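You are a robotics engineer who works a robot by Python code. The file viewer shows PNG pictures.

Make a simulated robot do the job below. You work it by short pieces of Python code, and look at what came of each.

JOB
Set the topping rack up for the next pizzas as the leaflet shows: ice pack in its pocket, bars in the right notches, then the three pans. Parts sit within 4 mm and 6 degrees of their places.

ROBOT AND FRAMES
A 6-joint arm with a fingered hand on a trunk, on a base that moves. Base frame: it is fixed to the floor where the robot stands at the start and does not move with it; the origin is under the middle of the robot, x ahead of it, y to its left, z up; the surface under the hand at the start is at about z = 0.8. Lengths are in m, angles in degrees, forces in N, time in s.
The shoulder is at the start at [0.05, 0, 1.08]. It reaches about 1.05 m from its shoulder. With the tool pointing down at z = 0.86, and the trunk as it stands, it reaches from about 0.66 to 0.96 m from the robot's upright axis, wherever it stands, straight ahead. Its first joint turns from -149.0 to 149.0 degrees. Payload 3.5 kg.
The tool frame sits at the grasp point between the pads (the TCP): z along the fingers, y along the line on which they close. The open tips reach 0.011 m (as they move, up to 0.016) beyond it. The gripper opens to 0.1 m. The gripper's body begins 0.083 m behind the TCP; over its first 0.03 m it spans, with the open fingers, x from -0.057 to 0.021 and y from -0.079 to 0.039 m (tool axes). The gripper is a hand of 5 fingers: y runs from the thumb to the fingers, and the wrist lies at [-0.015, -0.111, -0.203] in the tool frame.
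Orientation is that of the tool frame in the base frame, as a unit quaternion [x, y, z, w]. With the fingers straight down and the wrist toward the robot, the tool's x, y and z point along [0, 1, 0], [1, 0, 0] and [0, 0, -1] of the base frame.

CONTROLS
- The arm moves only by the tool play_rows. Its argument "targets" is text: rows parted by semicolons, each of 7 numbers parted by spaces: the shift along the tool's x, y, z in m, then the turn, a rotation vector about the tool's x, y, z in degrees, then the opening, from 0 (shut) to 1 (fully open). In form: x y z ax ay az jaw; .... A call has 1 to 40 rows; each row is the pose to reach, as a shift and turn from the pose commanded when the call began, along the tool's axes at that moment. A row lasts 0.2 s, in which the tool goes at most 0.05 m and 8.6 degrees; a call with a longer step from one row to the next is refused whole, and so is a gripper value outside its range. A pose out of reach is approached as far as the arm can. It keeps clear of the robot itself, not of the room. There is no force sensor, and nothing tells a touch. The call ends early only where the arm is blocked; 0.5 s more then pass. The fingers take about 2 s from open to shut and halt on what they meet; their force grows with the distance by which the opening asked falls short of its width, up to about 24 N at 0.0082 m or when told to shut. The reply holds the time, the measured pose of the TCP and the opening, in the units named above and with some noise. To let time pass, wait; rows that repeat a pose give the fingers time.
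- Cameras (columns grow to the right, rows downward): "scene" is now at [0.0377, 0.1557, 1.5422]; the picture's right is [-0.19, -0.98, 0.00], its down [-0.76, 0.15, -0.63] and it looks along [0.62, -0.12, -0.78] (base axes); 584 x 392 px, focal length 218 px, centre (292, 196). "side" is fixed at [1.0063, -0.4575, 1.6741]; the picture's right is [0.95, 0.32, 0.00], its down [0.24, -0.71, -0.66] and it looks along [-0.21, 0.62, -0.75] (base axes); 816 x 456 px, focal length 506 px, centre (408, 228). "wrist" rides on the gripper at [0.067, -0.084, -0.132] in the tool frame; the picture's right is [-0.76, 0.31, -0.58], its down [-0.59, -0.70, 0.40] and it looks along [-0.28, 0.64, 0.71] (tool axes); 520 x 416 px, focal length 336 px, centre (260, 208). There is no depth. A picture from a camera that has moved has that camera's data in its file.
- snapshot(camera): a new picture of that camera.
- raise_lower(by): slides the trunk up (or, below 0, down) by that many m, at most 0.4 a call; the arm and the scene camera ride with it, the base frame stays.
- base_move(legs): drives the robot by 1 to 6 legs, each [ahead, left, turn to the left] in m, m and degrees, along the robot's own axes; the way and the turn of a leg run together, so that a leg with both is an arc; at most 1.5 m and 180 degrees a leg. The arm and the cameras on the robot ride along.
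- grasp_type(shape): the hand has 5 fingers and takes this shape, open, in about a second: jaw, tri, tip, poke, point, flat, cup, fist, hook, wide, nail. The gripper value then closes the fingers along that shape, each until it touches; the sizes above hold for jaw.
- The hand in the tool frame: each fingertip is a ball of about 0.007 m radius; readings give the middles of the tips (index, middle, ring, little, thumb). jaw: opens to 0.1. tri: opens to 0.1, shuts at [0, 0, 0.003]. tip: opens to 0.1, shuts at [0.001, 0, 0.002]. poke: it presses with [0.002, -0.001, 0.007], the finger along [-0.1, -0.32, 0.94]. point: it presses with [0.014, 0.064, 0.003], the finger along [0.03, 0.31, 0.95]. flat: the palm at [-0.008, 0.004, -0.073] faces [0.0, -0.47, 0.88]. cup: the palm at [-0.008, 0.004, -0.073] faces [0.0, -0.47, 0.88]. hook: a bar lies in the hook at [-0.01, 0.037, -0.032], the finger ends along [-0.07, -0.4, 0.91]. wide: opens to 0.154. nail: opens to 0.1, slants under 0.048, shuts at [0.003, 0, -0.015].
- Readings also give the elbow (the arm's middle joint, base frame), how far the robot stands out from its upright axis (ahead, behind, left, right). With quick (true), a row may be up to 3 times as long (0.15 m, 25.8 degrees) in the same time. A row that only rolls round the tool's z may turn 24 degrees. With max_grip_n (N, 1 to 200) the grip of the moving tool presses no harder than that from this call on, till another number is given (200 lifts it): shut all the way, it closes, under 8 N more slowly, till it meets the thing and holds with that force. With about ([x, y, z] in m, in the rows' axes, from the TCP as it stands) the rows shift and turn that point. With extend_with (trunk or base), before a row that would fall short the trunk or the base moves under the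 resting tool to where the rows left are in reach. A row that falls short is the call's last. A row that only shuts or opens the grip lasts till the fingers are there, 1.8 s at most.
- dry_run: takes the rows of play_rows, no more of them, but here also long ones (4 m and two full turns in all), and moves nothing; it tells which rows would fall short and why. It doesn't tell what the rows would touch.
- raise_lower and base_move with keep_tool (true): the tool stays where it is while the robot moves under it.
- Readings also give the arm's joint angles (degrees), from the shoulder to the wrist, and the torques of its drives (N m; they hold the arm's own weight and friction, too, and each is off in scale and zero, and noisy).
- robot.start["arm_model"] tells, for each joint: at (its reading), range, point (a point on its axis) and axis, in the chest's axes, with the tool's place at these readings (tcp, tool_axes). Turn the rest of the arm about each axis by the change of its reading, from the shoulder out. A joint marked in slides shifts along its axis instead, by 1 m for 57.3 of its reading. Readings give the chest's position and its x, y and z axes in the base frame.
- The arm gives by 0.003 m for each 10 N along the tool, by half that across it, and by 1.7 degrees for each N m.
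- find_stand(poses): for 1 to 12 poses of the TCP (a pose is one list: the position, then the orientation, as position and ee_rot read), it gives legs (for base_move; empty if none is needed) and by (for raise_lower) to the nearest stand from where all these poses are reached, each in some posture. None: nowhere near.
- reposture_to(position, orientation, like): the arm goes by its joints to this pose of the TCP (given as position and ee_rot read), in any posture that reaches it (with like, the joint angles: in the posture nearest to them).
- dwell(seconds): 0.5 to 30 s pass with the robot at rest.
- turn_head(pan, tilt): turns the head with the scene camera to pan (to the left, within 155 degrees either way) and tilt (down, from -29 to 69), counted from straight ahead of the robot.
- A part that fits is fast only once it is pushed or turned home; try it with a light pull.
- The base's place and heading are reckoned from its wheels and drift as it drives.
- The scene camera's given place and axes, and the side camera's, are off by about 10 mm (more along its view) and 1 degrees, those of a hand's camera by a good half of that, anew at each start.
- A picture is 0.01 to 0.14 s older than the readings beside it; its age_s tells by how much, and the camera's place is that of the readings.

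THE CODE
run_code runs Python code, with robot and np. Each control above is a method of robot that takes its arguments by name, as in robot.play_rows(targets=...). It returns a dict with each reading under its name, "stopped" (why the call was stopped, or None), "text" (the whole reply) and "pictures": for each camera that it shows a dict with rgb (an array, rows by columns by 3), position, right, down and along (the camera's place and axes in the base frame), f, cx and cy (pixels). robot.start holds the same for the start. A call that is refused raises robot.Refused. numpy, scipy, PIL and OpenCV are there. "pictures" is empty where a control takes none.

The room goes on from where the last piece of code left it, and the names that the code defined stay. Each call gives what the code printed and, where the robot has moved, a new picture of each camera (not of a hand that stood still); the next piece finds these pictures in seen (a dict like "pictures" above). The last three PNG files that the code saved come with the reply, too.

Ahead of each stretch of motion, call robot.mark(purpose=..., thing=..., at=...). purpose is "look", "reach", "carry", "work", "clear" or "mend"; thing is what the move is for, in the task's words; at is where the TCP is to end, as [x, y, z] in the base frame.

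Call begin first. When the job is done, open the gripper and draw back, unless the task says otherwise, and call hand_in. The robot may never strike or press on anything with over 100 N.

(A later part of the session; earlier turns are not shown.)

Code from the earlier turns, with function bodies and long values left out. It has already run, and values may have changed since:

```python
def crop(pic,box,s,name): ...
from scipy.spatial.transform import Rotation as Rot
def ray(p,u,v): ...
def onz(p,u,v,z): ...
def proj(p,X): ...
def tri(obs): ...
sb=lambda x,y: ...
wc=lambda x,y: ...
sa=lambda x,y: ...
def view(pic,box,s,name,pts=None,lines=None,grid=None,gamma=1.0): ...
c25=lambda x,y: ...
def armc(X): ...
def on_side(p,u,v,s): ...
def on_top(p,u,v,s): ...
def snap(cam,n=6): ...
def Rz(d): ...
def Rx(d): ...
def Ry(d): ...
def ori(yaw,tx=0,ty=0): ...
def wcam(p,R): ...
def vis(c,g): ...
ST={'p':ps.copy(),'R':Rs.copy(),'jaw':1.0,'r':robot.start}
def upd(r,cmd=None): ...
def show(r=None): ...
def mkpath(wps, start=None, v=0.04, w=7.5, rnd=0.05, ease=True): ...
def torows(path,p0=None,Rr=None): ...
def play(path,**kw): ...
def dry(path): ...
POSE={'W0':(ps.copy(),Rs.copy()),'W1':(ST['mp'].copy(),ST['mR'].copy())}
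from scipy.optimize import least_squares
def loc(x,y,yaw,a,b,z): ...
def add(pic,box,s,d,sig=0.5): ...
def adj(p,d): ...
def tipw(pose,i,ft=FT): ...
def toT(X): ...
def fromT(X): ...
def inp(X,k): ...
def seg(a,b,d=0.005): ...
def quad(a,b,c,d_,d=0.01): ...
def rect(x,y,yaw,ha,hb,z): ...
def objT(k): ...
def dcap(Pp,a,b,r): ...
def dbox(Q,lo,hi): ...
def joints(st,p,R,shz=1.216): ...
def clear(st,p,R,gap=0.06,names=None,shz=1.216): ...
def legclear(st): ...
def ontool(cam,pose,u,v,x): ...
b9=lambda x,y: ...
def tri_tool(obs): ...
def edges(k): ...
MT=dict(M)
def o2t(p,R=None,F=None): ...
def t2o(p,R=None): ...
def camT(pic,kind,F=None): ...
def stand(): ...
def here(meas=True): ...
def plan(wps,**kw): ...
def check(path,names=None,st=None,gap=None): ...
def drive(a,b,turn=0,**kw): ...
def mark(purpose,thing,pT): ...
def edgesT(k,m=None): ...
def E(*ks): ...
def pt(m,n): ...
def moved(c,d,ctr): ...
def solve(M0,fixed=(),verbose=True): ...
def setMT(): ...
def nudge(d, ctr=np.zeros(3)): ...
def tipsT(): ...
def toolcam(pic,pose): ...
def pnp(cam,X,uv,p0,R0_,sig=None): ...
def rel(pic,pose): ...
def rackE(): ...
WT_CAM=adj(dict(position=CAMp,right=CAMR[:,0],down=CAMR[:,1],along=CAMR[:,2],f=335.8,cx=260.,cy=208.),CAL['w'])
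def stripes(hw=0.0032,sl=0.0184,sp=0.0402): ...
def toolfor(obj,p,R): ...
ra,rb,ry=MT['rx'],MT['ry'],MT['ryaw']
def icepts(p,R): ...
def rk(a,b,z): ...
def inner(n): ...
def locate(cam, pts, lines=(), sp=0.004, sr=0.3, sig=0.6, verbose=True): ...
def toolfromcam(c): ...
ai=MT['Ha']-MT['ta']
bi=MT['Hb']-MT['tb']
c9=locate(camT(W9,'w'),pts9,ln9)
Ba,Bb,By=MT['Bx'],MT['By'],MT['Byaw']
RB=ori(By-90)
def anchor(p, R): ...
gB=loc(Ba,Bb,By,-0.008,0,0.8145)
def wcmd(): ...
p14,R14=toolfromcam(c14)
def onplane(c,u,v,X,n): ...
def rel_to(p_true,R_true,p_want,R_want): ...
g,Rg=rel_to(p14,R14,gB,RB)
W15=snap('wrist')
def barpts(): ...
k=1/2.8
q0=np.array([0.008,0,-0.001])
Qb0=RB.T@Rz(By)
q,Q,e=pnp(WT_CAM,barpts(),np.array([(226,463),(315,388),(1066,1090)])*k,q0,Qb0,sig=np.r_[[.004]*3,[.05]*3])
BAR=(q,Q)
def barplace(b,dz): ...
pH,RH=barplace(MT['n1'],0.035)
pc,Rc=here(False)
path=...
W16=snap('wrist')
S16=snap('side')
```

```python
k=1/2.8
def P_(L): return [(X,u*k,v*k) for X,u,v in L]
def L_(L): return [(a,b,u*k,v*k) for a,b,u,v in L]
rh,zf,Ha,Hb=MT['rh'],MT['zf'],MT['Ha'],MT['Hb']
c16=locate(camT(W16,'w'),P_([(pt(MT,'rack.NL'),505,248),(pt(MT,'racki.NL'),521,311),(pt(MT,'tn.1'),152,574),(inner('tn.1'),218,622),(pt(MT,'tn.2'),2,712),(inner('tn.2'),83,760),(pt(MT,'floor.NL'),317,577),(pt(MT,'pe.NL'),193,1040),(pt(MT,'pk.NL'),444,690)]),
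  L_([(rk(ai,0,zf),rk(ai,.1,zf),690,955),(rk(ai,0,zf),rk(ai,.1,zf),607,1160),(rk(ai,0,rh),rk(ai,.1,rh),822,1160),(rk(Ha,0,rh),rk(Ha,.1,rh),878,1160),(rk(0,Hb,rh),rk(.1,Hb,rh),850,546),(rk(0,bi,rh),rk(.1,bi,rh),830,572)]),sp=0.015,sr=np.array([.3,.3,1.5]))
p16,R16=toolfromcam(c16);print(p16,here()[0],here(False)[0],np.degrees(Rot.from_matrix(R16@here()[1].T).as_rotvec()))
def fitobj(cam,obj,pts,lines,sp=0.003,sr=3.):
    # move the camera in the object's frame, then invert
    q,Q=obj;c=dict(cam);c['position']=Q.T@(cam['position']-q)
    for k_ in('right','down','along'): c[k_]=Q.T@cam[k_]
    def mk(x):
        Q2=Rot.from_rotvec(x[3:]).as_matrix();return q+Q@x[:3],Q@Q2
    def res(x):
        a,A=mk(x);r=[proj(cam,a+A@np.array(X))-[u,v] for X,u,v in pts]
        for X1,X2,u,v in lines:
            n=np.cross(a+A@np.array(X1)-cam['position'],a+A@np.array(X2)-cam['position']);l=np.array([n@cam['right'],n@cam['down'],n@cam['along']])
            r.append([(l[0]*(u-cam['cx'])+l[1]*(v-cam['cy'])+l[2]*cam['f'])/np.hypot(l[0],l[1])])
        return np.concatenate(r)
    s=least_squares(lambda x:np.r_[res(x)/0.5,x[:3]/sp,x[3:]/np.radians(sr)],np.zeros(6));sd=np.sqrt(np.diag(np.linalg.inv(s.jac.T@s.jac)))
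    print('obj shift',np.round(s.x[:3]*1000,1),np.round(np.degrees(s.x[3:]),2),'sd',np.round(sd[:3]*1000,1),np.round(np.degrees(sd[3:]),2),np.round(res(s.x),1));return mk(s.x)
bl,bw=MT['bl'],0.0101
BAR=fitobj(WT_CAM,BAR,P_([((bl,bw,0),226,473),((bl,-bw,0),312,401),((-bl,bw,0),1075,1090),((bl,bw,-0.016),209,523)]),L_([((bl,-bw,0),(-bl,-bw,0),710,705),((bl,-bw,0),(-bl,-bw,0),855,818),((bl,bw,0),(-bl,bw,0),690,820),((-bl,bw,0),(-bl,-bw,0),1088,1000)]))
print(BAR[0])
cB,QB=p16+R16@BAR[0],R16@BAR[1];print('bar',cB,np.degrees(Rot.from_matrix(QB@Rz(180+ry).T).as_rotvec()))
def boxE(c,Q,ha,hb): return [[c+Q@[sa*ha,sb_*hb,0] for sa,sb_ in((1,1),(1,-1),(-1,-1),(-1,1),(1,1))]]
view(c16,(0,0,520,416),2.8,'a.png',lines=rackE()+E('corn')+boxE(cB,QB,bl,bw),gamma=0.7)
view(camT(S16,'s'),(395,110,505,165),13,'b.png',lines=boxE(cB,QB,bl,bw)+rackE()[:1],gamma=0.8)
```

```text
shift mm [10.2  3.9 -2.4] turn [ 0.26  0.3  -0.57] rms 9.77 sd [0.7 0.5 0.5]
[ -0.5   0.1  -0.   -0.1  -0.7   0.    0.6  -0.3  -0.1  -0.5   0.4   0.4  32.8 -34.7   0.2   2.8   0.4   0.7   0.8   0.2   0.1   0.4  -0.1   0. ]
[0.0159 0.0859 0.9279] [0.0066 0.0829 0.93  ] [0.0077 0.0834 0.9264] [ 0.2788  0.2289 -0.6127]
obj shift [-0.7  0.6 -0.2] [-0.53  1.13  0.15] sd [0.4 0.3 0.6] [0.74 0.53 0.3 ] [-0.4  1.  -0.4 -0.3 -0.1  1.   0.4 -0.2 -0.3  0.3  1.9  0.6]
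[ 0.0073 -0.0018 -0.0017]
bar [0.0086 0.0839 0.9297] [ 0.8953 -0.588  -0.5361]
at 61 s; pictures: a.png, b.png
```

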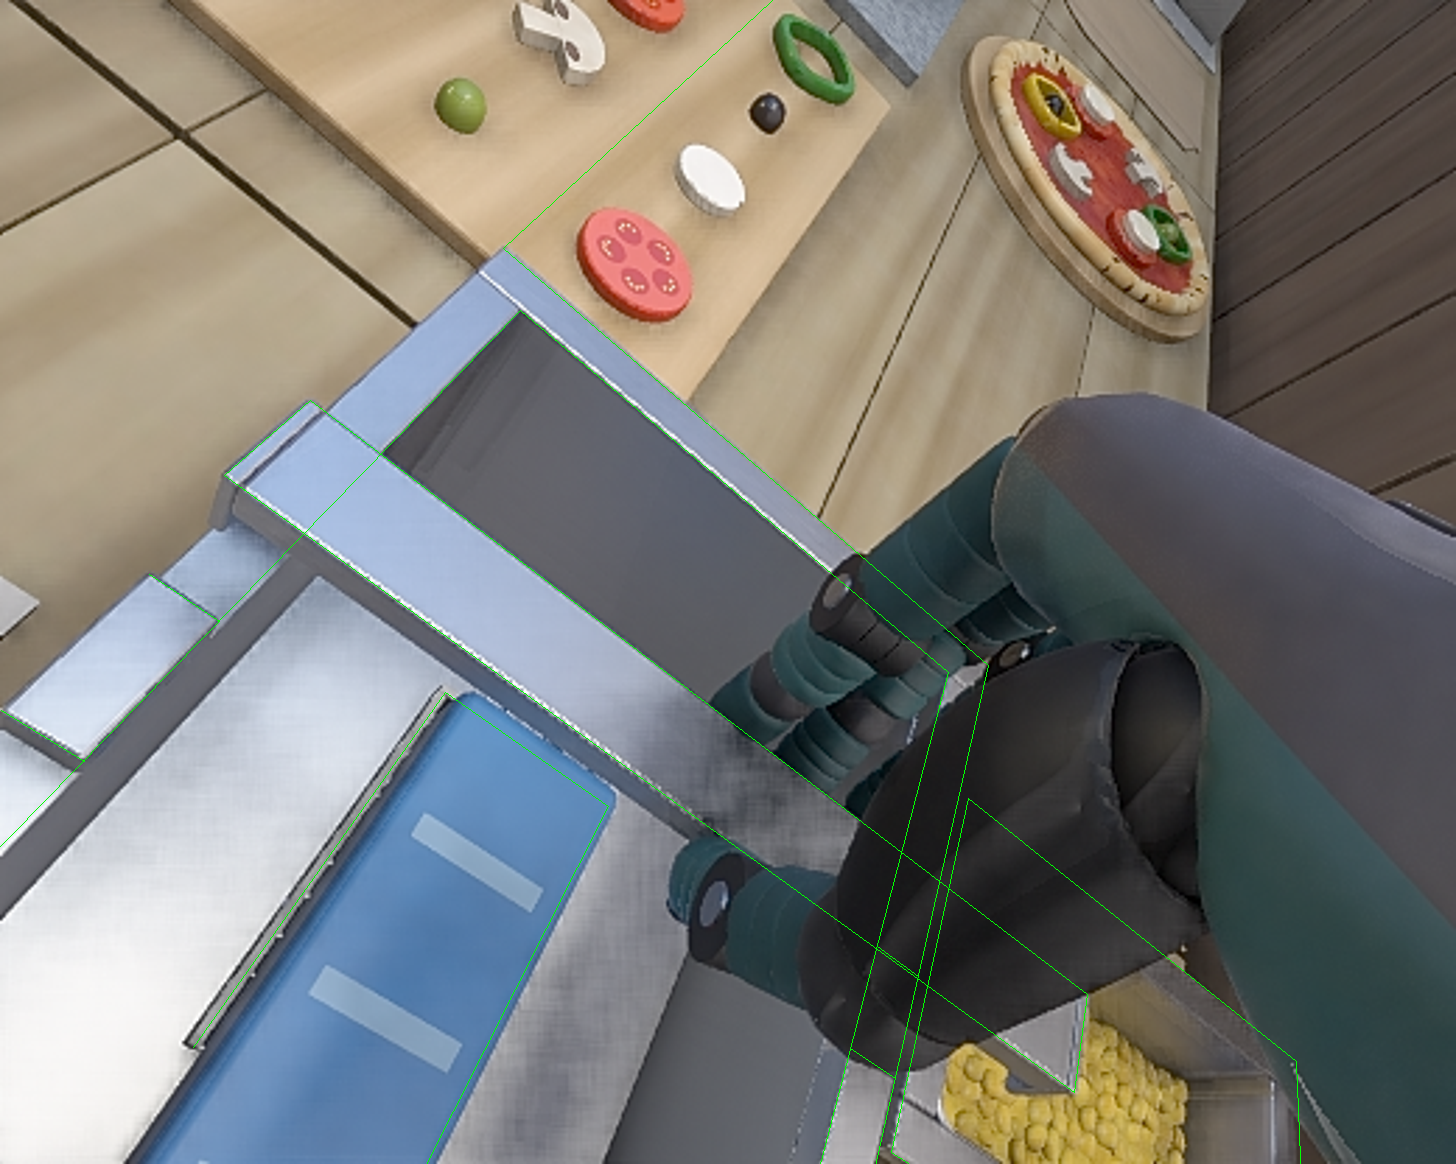

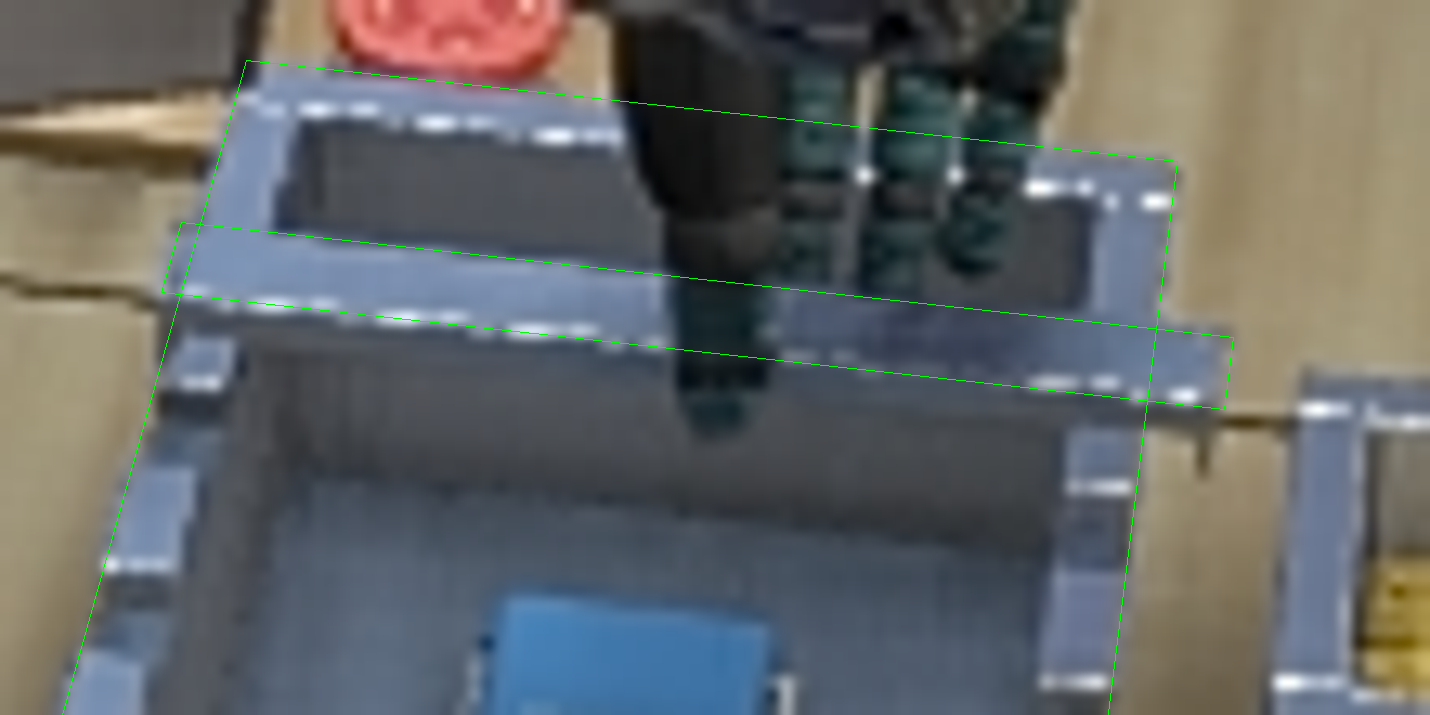

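```python
def anchor2(p,dy):
    pc,Rc=here(False);nudge([p[0]-pc[0],p[1]-pc[1],dy],pc)
anchor2(p16,-0.85)
def goto_obj(obj,p_true,R_true,X,Q,**kw):
    pw,Rw=toolfor(obj,X,Q);return rel_to(p_true,R_true,pw,Rw)
Qw=Rz(ry+180)@Rx(-0.4)
g,Rg=goto_obj(BAR,p16,R16,rk(0,MT['n1'],rh+0.0125),Qw)
path=plan([(g,Rg,0)],v=0.012);check(path,gap=0.02);play(path)
W17=snap('wrist');S17=snap('side')
view(W17,(0,0,520,416),2.8,'a.png',gamma=0.7)
c=camT(W17,'w');cB,QB=toolfromcam(c)[0]+toolfromcam(c)[1]@BAR[0],toolfromcam(c)[1]@BAR[1];print(cB)
view(c,(0,0,520,416),2.8,'b.png',lines=rackE()+boxE(cB,QB,bl,bw),gamma=0.7)
view(camT(S17,'s'),(395,110,505,165),13,'c.png',lines=boxE(rk(0,MT['n1'],rh+0.0125),Qw,bl,bw),gamma=0.8)
```

```text
rows 4 L 0.794 0.796 j6 69 69 j7 -72 -72 {'leaf': (29, 'slide', 3), 'rack': (30, 'fing', 3), 'ice': (59, 'fing', 3)}
err mm [-0.5 -1.5  3.8] deg [ 0.06 -0.23 -0.15]
[-0.0012  0.0806  0.908 ]
at 62 s; pictures: scene, wrist, side, a.png, b.png, c.png
```

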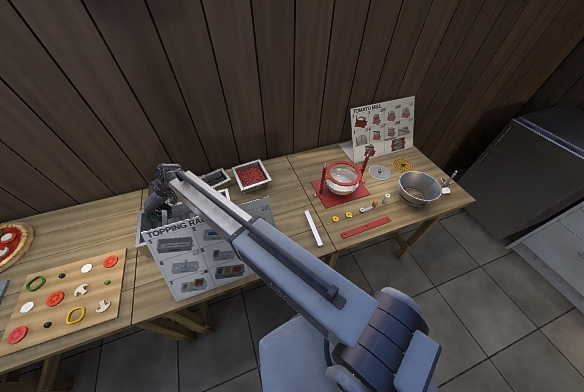

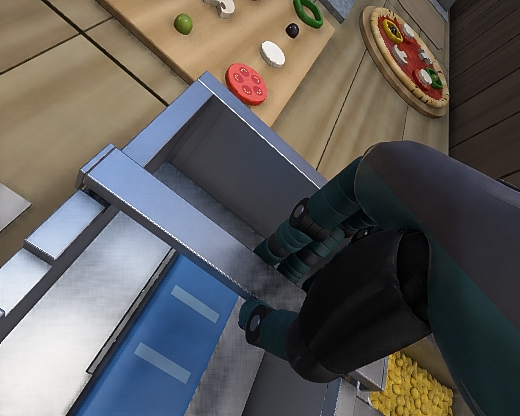

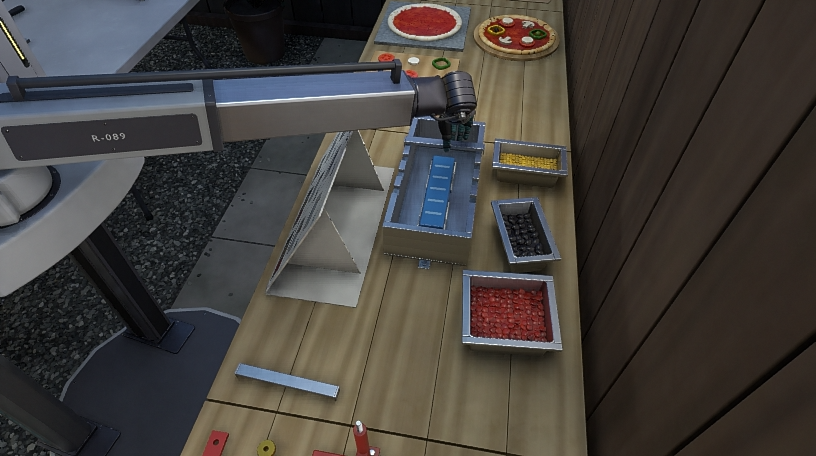

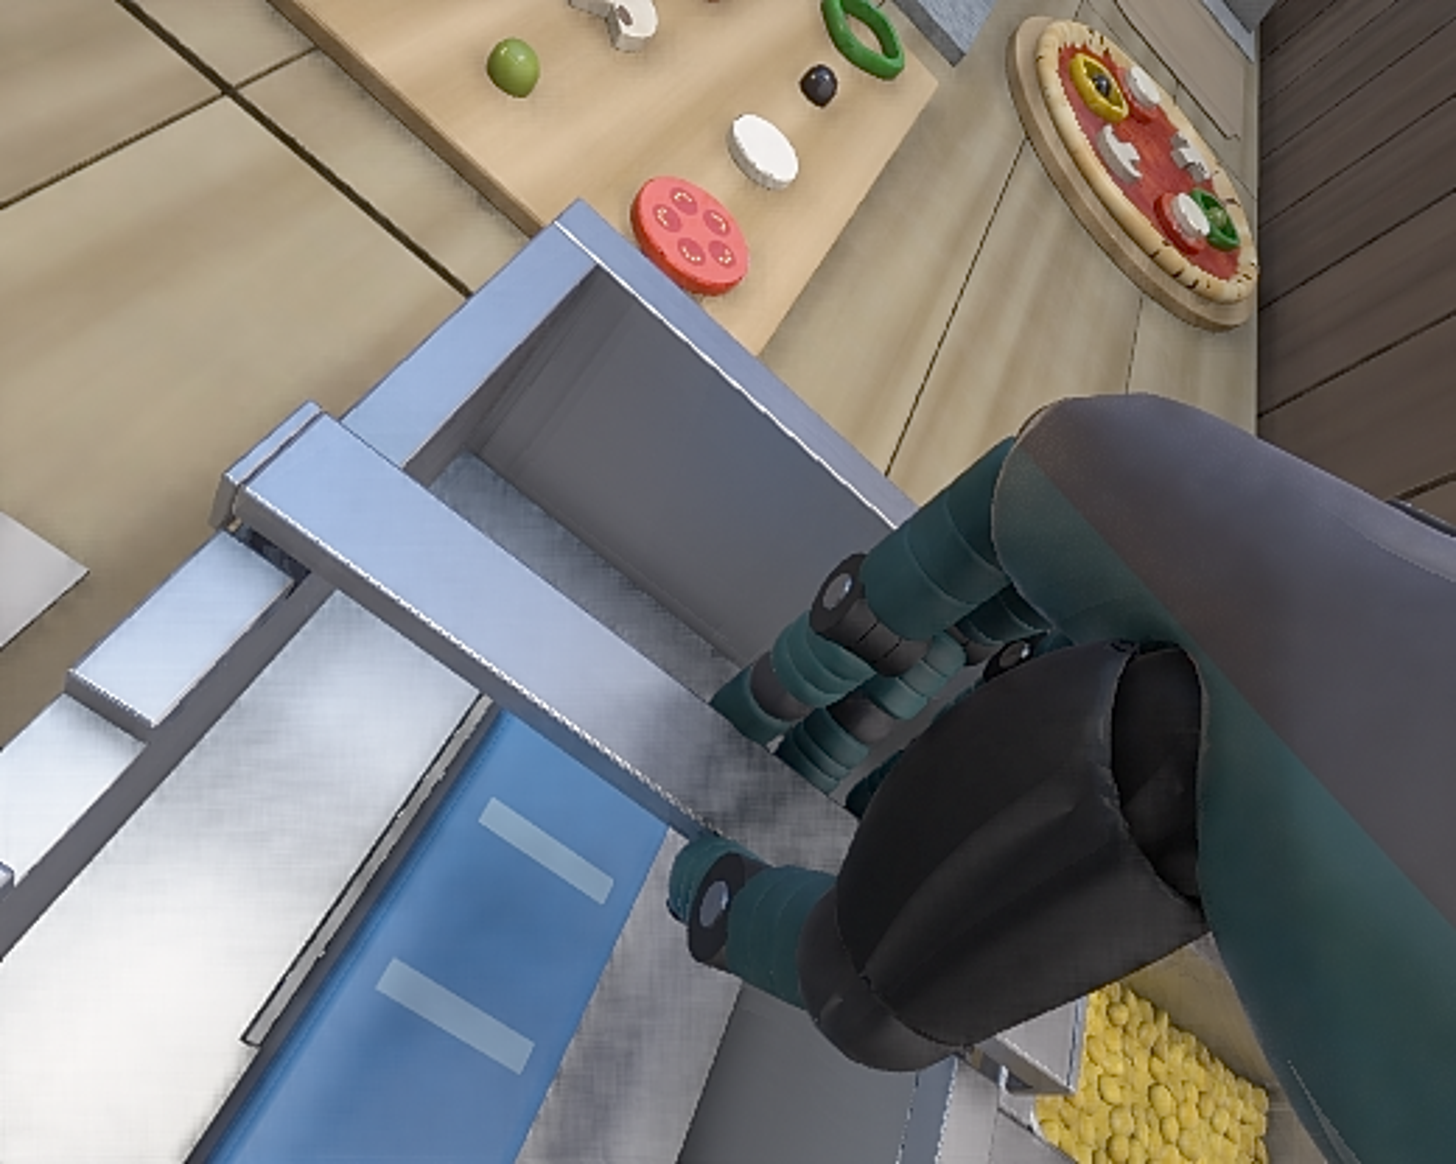

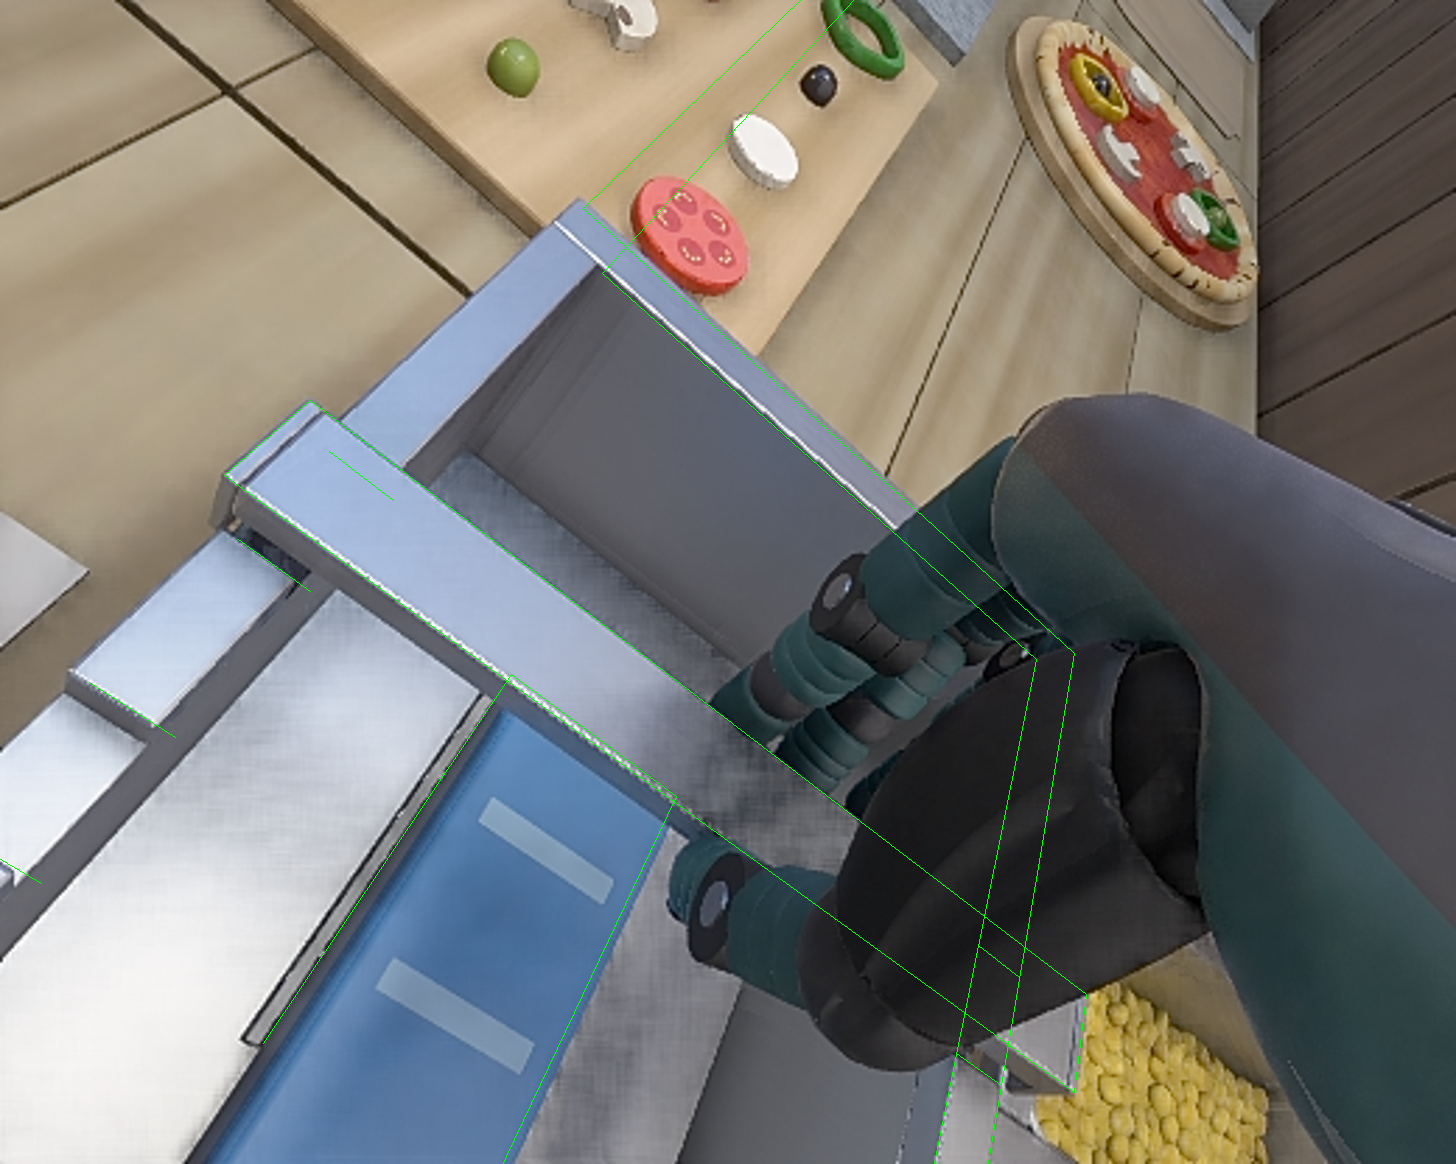

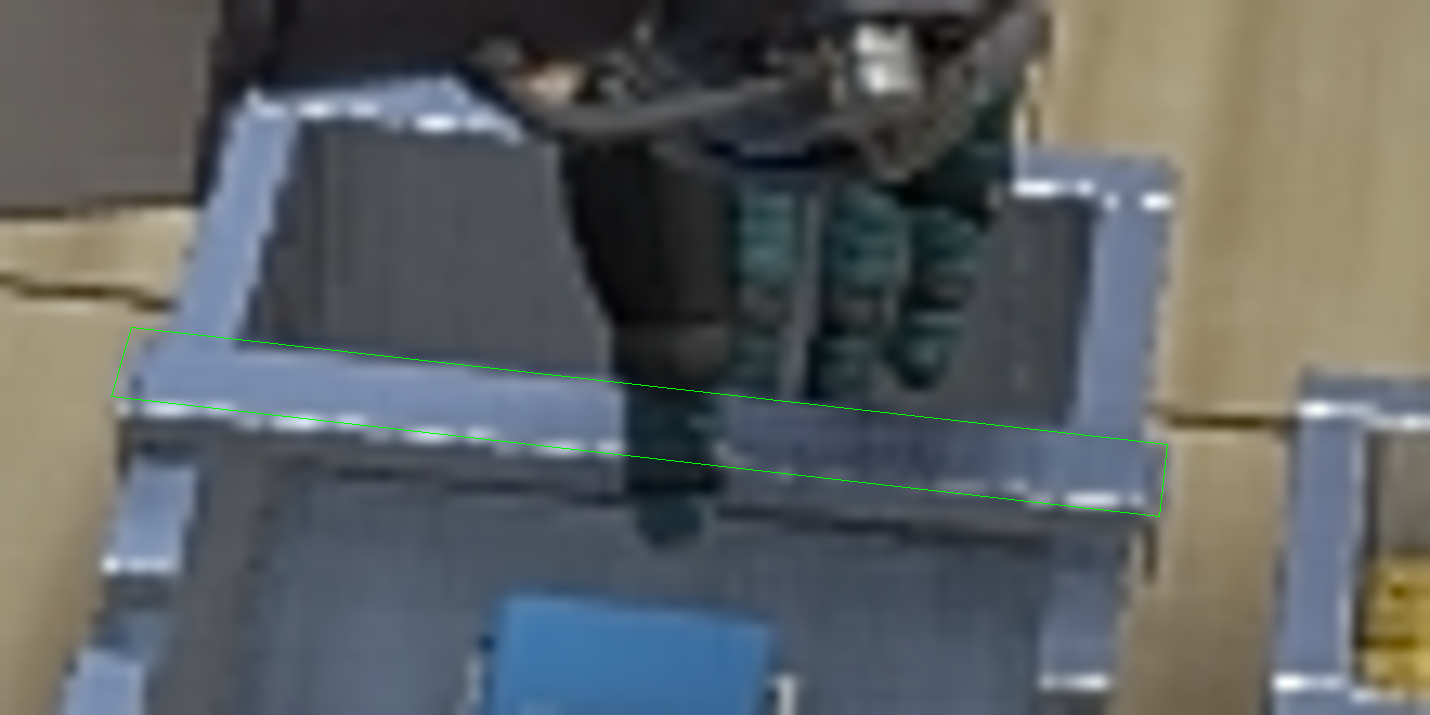

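```python
c17=locate(camT(W17,'w'),P_([(pt(MT,'rack.NL'),580,198),(pt(MT,'racki.NL'),599,265),(pt(MT,'tn.1'),224,531),(inner('tn.1'),294,581),(pt(MT,'tn.2'),69,672),(inner('tn.2'),156,725),(pt(MT,'floor.NL'),467,450),(pt(MT,'pe.NL'),252,1037)]),
  L_([(rk(ai,0,zf),rk(ai,.1,zf),741,985),(rk(ai,0,zf),rk(ai,.1,zf),678,1160),(rk(ai,0,rh),rk(ai,.1,rh),935,1160),(rk(ai,0,rh),rk(ai,.1,rh),957,1062),(rk(0,Hb,rh),rk(.1,Hb,rh),915,503),(rk(0,bi,rh),rk(.1,bi,rh),895,527)]),sp=0.005,sr=np.array([.3,.3,.5]))
p17,R17=toolfromcam(c17);cB,QB=p17+R17@BAR[0],R17@BAR[1];print('bar',cB,np.degrees(Rot.from_matrix(QB@Rz(180+ry).T).as_rotvec()))
def barE(c,Q): return boxE(c,Q,bl,bw)+[[c+Q@[s*bl,bw,0],c+Q@[s*bl,bw,-0.016],c+Q@[s*(bl-0.003),bw,-0.016],c+Q@[s*(bl-0.003),bw,-0.008],c+Q@[0,bw,-0.008]] for s in(1,-1)]
def notchE(i): return [[pt(MT,'%s.%d'%(w,j)),pt(MT,'%s.%d'%(w,j))+[(-1 if w=='tf' else 1)*MT['ta'],0,0]] for w in('tf','tn') for j in(2*i,2*i+1)]
view(c17,(315,345,405,416),14,'a.png',gamma=0.7,grid=10)
view(c17,(315,345,405,416),14,'b.png',gamma=0.7,lines=barE(cB,QB)+notchE(0))
view(c17,(55,130,155,230),11,'c.png',gamma=0.7,lines=barE(cB,QB)+notchE(0))
```

```text
shift mm [ 3.6  1.3 -1.7] turn [-0.15  0.27  0.31] rms 0.58 sd [0.5 0.4 0.5]
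[ 0.   0.1  0.  -0.4 -0.3 -1.1  1.  -0.1 -0.2 -0.4  0.2  1.1 -0.1 -0.1  0.4  1.4 -0.5 -0.   0.5  1.   0.1 -0.2]
bar [0.0013 0.0818 0.9058] [ 0.0172 -0.4468  0.1452]
at 62 s; pictures: a.png, b.png, c.png
```

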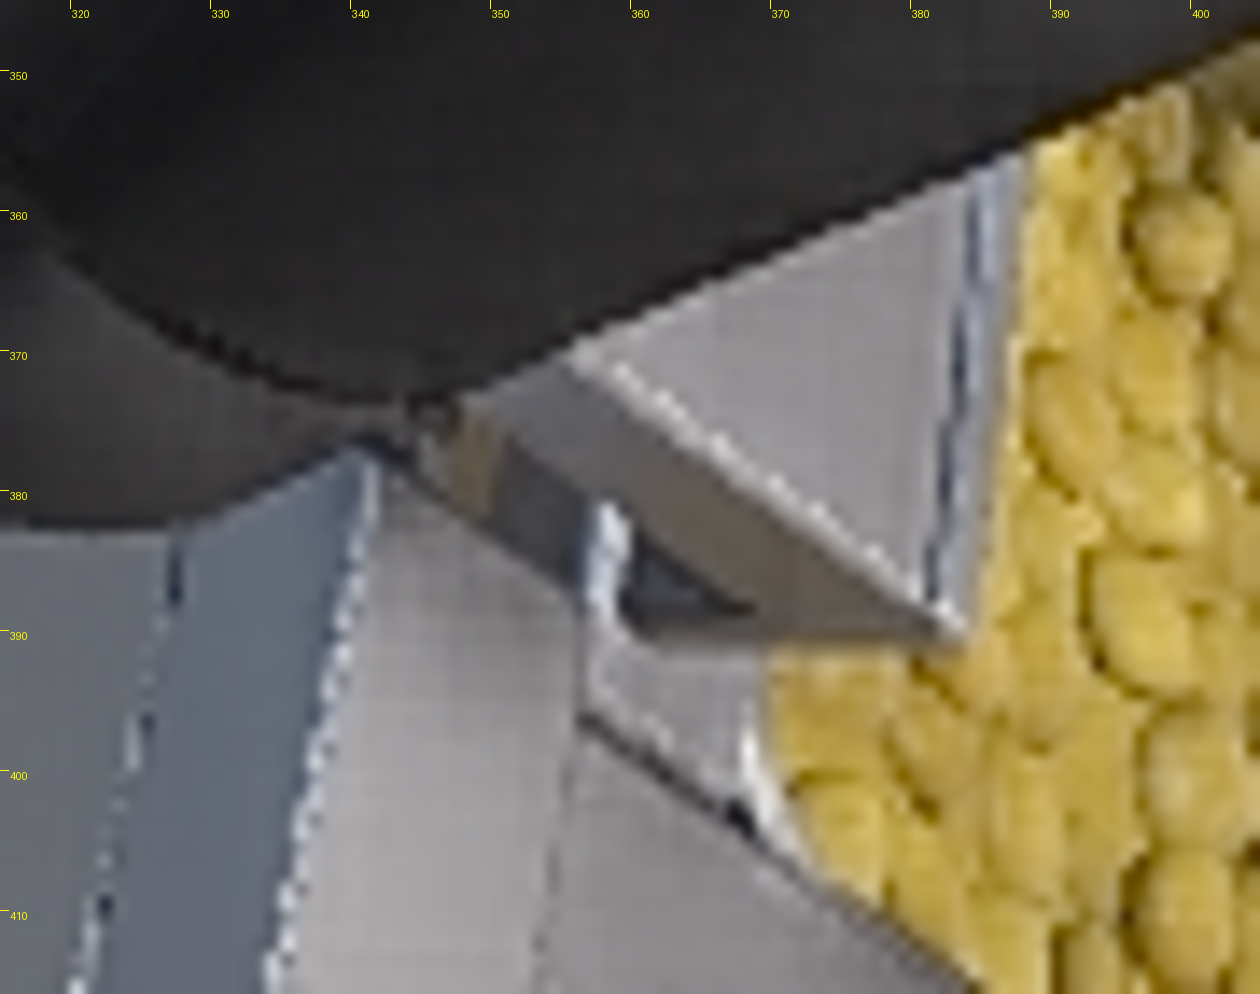

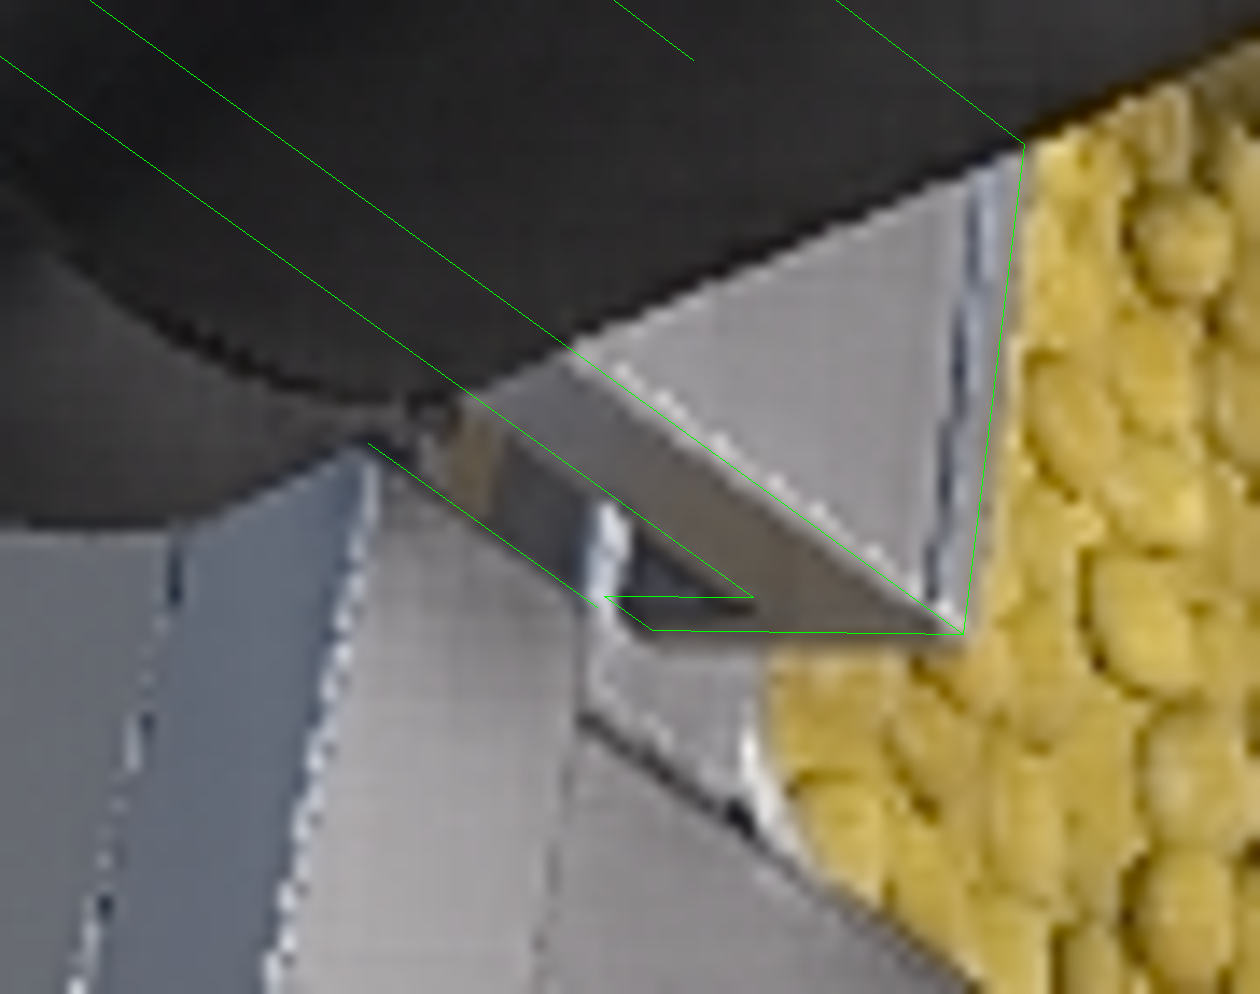

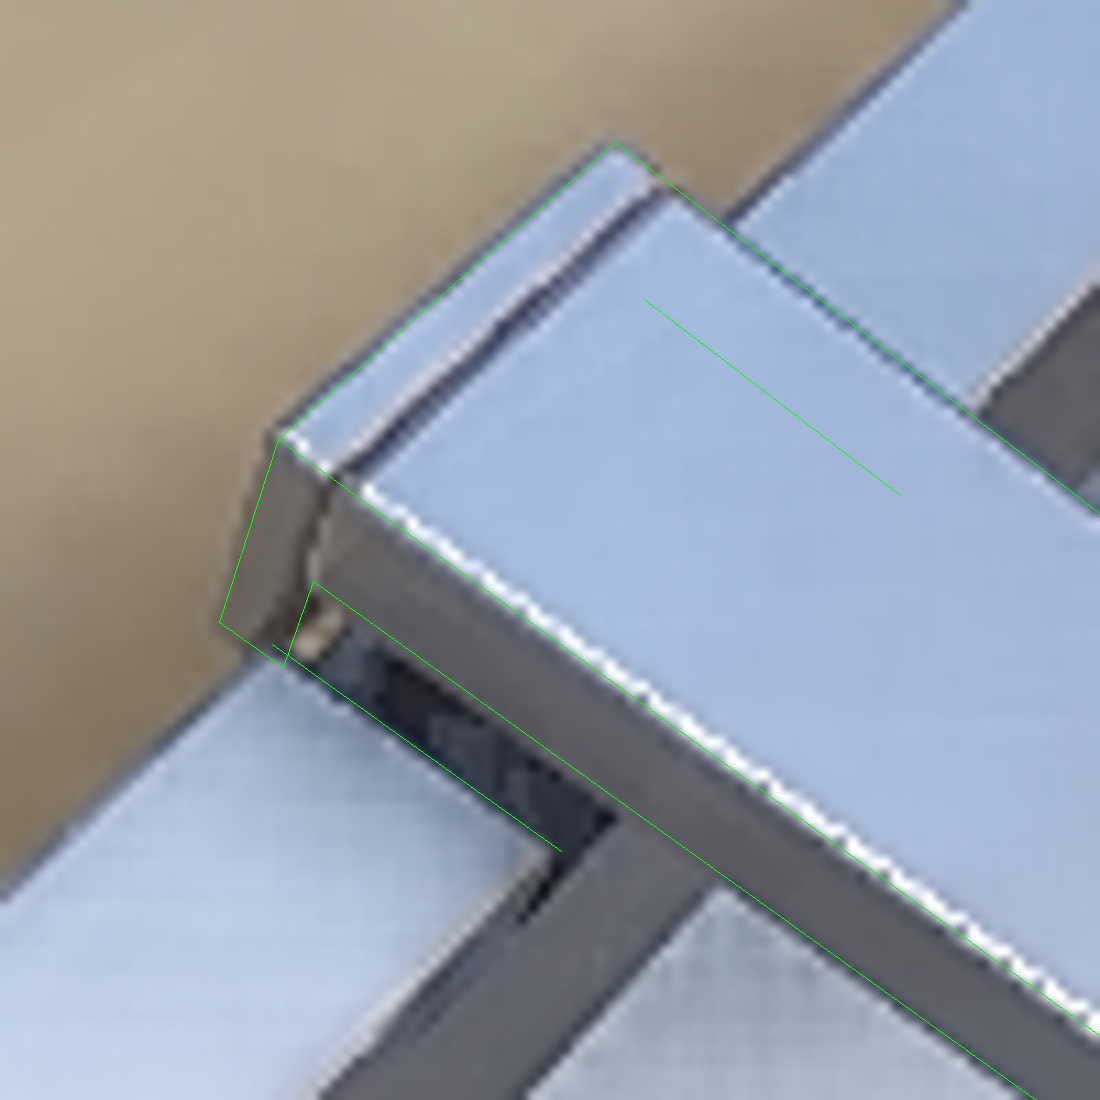

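```python
g1,Rg=goto_obj(BAR,p17,R17,rk(0,MT['n1'],rh+0.0105),Rz(ry+180)@Ry(-0.2))
g2=g1+[0,0,-0.0115]
path=plan([(g1,Rg,0)],ease=False)+mkpath([(*t2o(g2,Rg),0)],start=(*t2o(g1,Rg),0),v=0.005,ease=False)
check(path,gap=0.02);play(path);show()
W18=snap('wrist');S18=snap('side')
view(W18,(0,0,520,416),2.8,'a.png',gamma=0.7)
view(camT(S18,'s'),(395,110,505,165),13,'c.png',lines=boxE(rk(0,MT['n1'],rh),Rz(ry),bl,bw),gamma=0.8)
```

```text
rows 4 L 0.795 0.797 j6 68 69 j7 -73 -72 {'leaf': (19, 'slide', 3), 'rack': (24, 'fing', 3), 'ice': (46, 'fing', 3)}
err mm [ 0.5 -2.   2.4] deg [-0.27  0.13 -0.02]
  stopped None
  time 63.1
  position [0.784, 0.4647, 0.8912]
  ee_rot [-0.099, 0.995, -0.014, -0.009]
  finger_gap 0.0135
  fingertips [[0.0058, 0.013, 0.0033], [-0.0114, 0.0111, 0.0021], [-0.0272, 0.0117, 0.0], [-0.0419, 0.0117, -0.0122], [0.0008, -0.0154, 0.0029]]
  joint angles [-37.1, 81.4, 0.0, 18.3, 34.6, -68.8, -72.7]
  joint torques [0.9, 21.36, 0.2, -4.74, 0.94, 0.32, 0.05]
  trunk travel left (down, up) [-0.712, -0.002]
  robot x, y, heading [0.151, -0.1175, 0.1]
  chest position [0.1471, -0.1155, 1.2179]
at 63 s; pictures: scene, wrist, side, a.png, c.png
```

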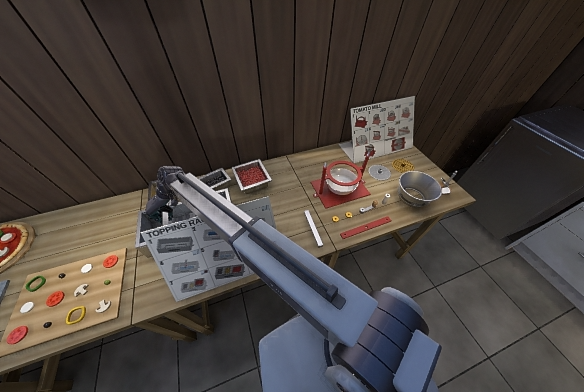

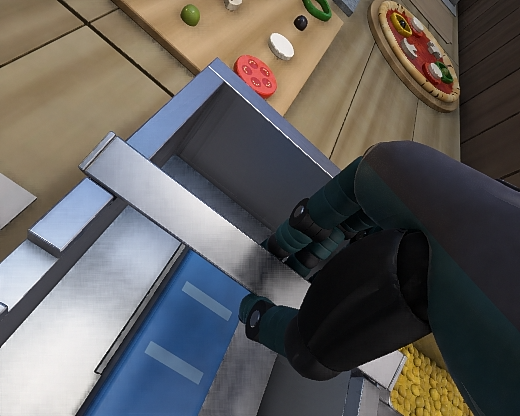

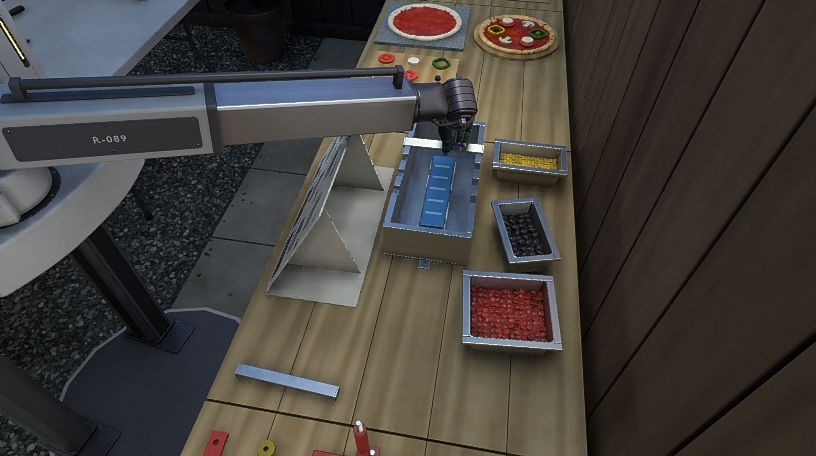

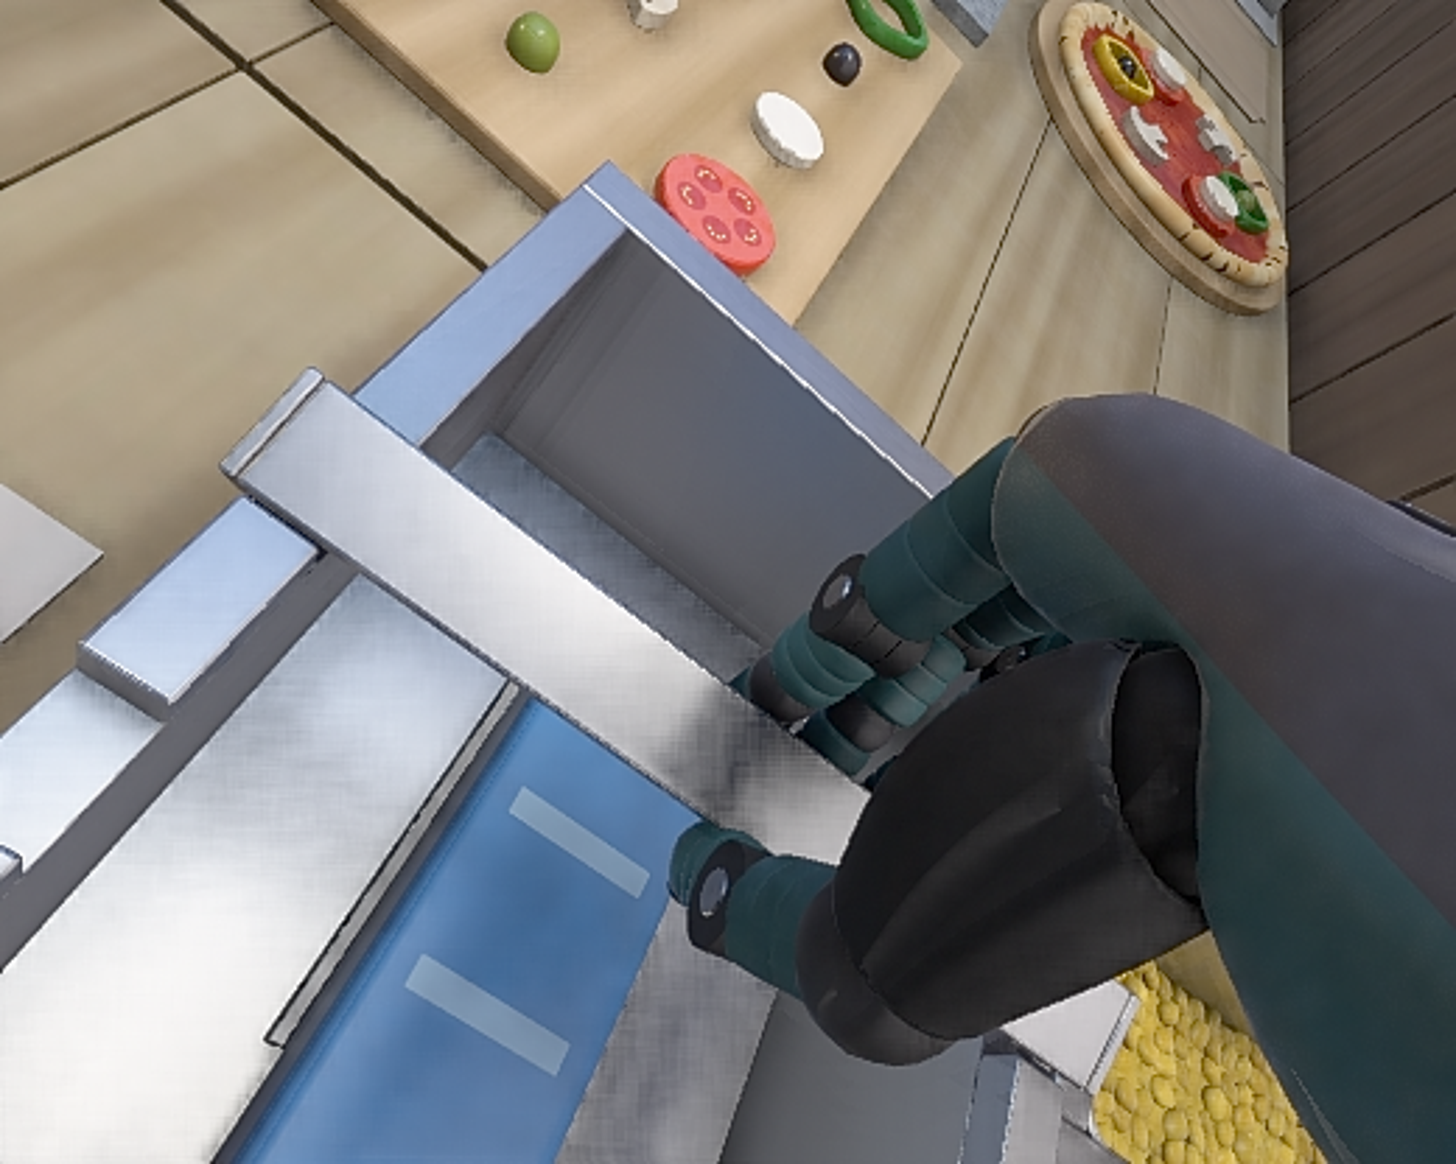

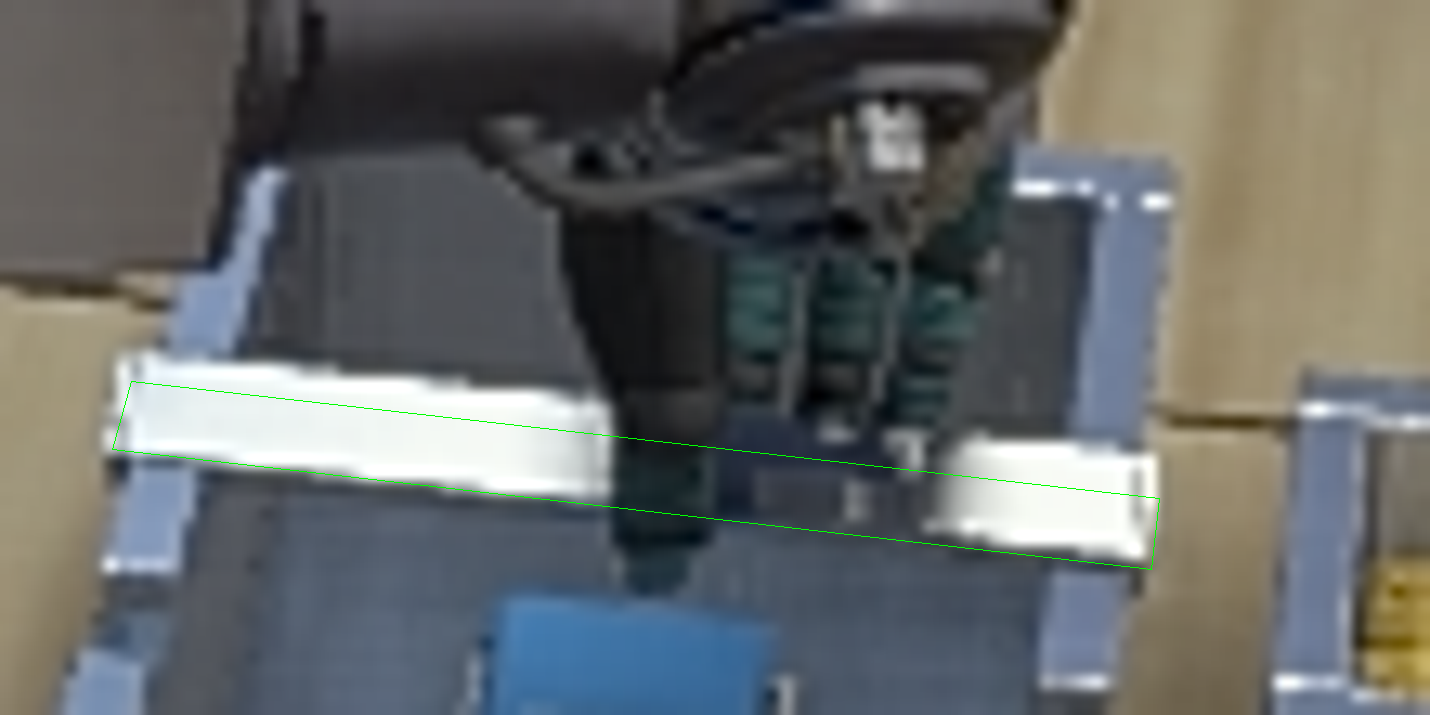

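```python
c18=locate(camT(W18,'w'),P_([(pt(MT,'rack.NL'),609,160),(pt(MT,'racki.NL'),628,228),(pt(MT,'tn.1'),245,497),(inner('tn.1'),319,549),(pt(MT,'tn.2'),79,643),(inner('tn.2'),172,702),(pt(MT,'floor.NL'),488,432),(pt(MT,'pe.NL'),272,1037)]),
  L_([(rk(ai,0,zf),rk(ai,.1,zf),778,990),(rk(ai,0,zf),rk(ai,.1,zf),718,1160),(rk(ai,0,rh),rk(ai,.1,rh),1002,1160),(rk(ai,0,rh),rk(ai,.1,rh),1018,1060),(rk(0,Hb,rh),rk(.1,Hb,rh),953,476),(rk(0,bi,rh),rk(.1,bi,rh),932,497)]),sp=0.005,sr=np.array([.3,.3,.5]))
p18,R18=toolfromcam(c18);print(p18,R18@BAR[0]+p18)
B2=fitobj(WT_CAM,(BAR[0],BAR[1]@Rx(-25)),P_([((bl,bw,0),220,464),((bl,-bw,0),313,366),((-bl,bw,0),1093,1096),((-bl,-bw,0),1139,997)]),L_([((bl,-bw,0),(-bl,-bw,0),735,685),((bl,-bw,0),(-bl,-bw,0),868,793),((bl,bw,0),(-bl,bw,0),700,815)]),sp=0.005,sr=np.array([20,3,3]))
cB,QB=p18+R18@B2[0],R18@B2[1];print('bar',cB,np.degrees(Rot.from_matrix(QB@Rz(180+ry).T).as_rotvec()))
for s in(1,-1): print([np.round(cB+QB@[s*0.085,y,z],4) for y,z in((bw,0),(-bw,0),(bw,-0.01),(-bw,-0.01))])
print(pt(MT,'tn.0'),pt(MT,'tn.1'))
view(c18,(335,335,425,416),13,'a.png',gamma=0.7,lines=barE(cB,QB)+notchE(0))
view(c18,(60,115,160,215),11,'b.png',gamma=0.7,lines=barE(cB,QB)+notchE(0))
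view(camT(S18,'s'),(395,110,505,165),13,'c.png',lines=boxE(cB,QB,bl,bw),gamma=0.8)
print('notch depth',onplane(c18,165*k,721*k,inner('tn.2'),Rz(ry)@[1,0,0])-inner('tn.2'),onplane(c18,77*k,668*k,inner('tn.2'),Rz(ry)@[0,1,0])-pt(MT,'tn.2'),onplane(c9,696*k,167*k,inner('tn.6'),Rz(ry)@[1,0,0])-inner('tn.6'))
```

```text
shift mm [ 1.9  0.8 -1.3] turn [0.04 0.21 0.38] rms 0.7 sd [0.5 0.3 0.5]
[-0.2  0.2  0.5 -0.1 -0.9 -1.4  0.6  0.2 -0.2 -0.4  0.3  0.6  0.2 -0.4  1.   2.   0.2 -0.3  0.7  0.4  0.4 -0.5]
[0.0077 0.0838 0.8894] [0.0005 0.0817 0.8913]
obj shift [ 0.6 -2.1  8.6] [1.24 0.15 0.29] sd [0.5 0.1 0.8] [1.22 0.73 0.11] [ 0.   0.3 -0.1 -0.4  0.3 -0.5 -0.3  0.9 -1.3  0.3  1.2]
bar [-0.0001  0.08    0.9   ] [23.6681  0.0416  0.3439]
[array([-0.0851,  0.0704,  0.896 ]), array([-0.0852,  0.0889,  0.9041]), array([-0.0851,  0.0744,  0.8868]), array([-0.0852,  0.0929,  0.8949])]
[array([0.0849, 0.0712, 0.8959]), array([0.0848, 0.0897, 0.904 ]), array([0.0849, 0.0752, 0.8868]), array([0.0848, 0.0937, 0.8949])]
[-0.0916  0.0939  0.8933] [-0.0916  0.0701  0.8933]
notch depth [-0.     -0.0005 -0.0067] [ 0.0001 -0.     -0.0101] [ 0.      0.0003 -0.0086]
at 63 s; pictures: a.png, b.png, c.png
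```

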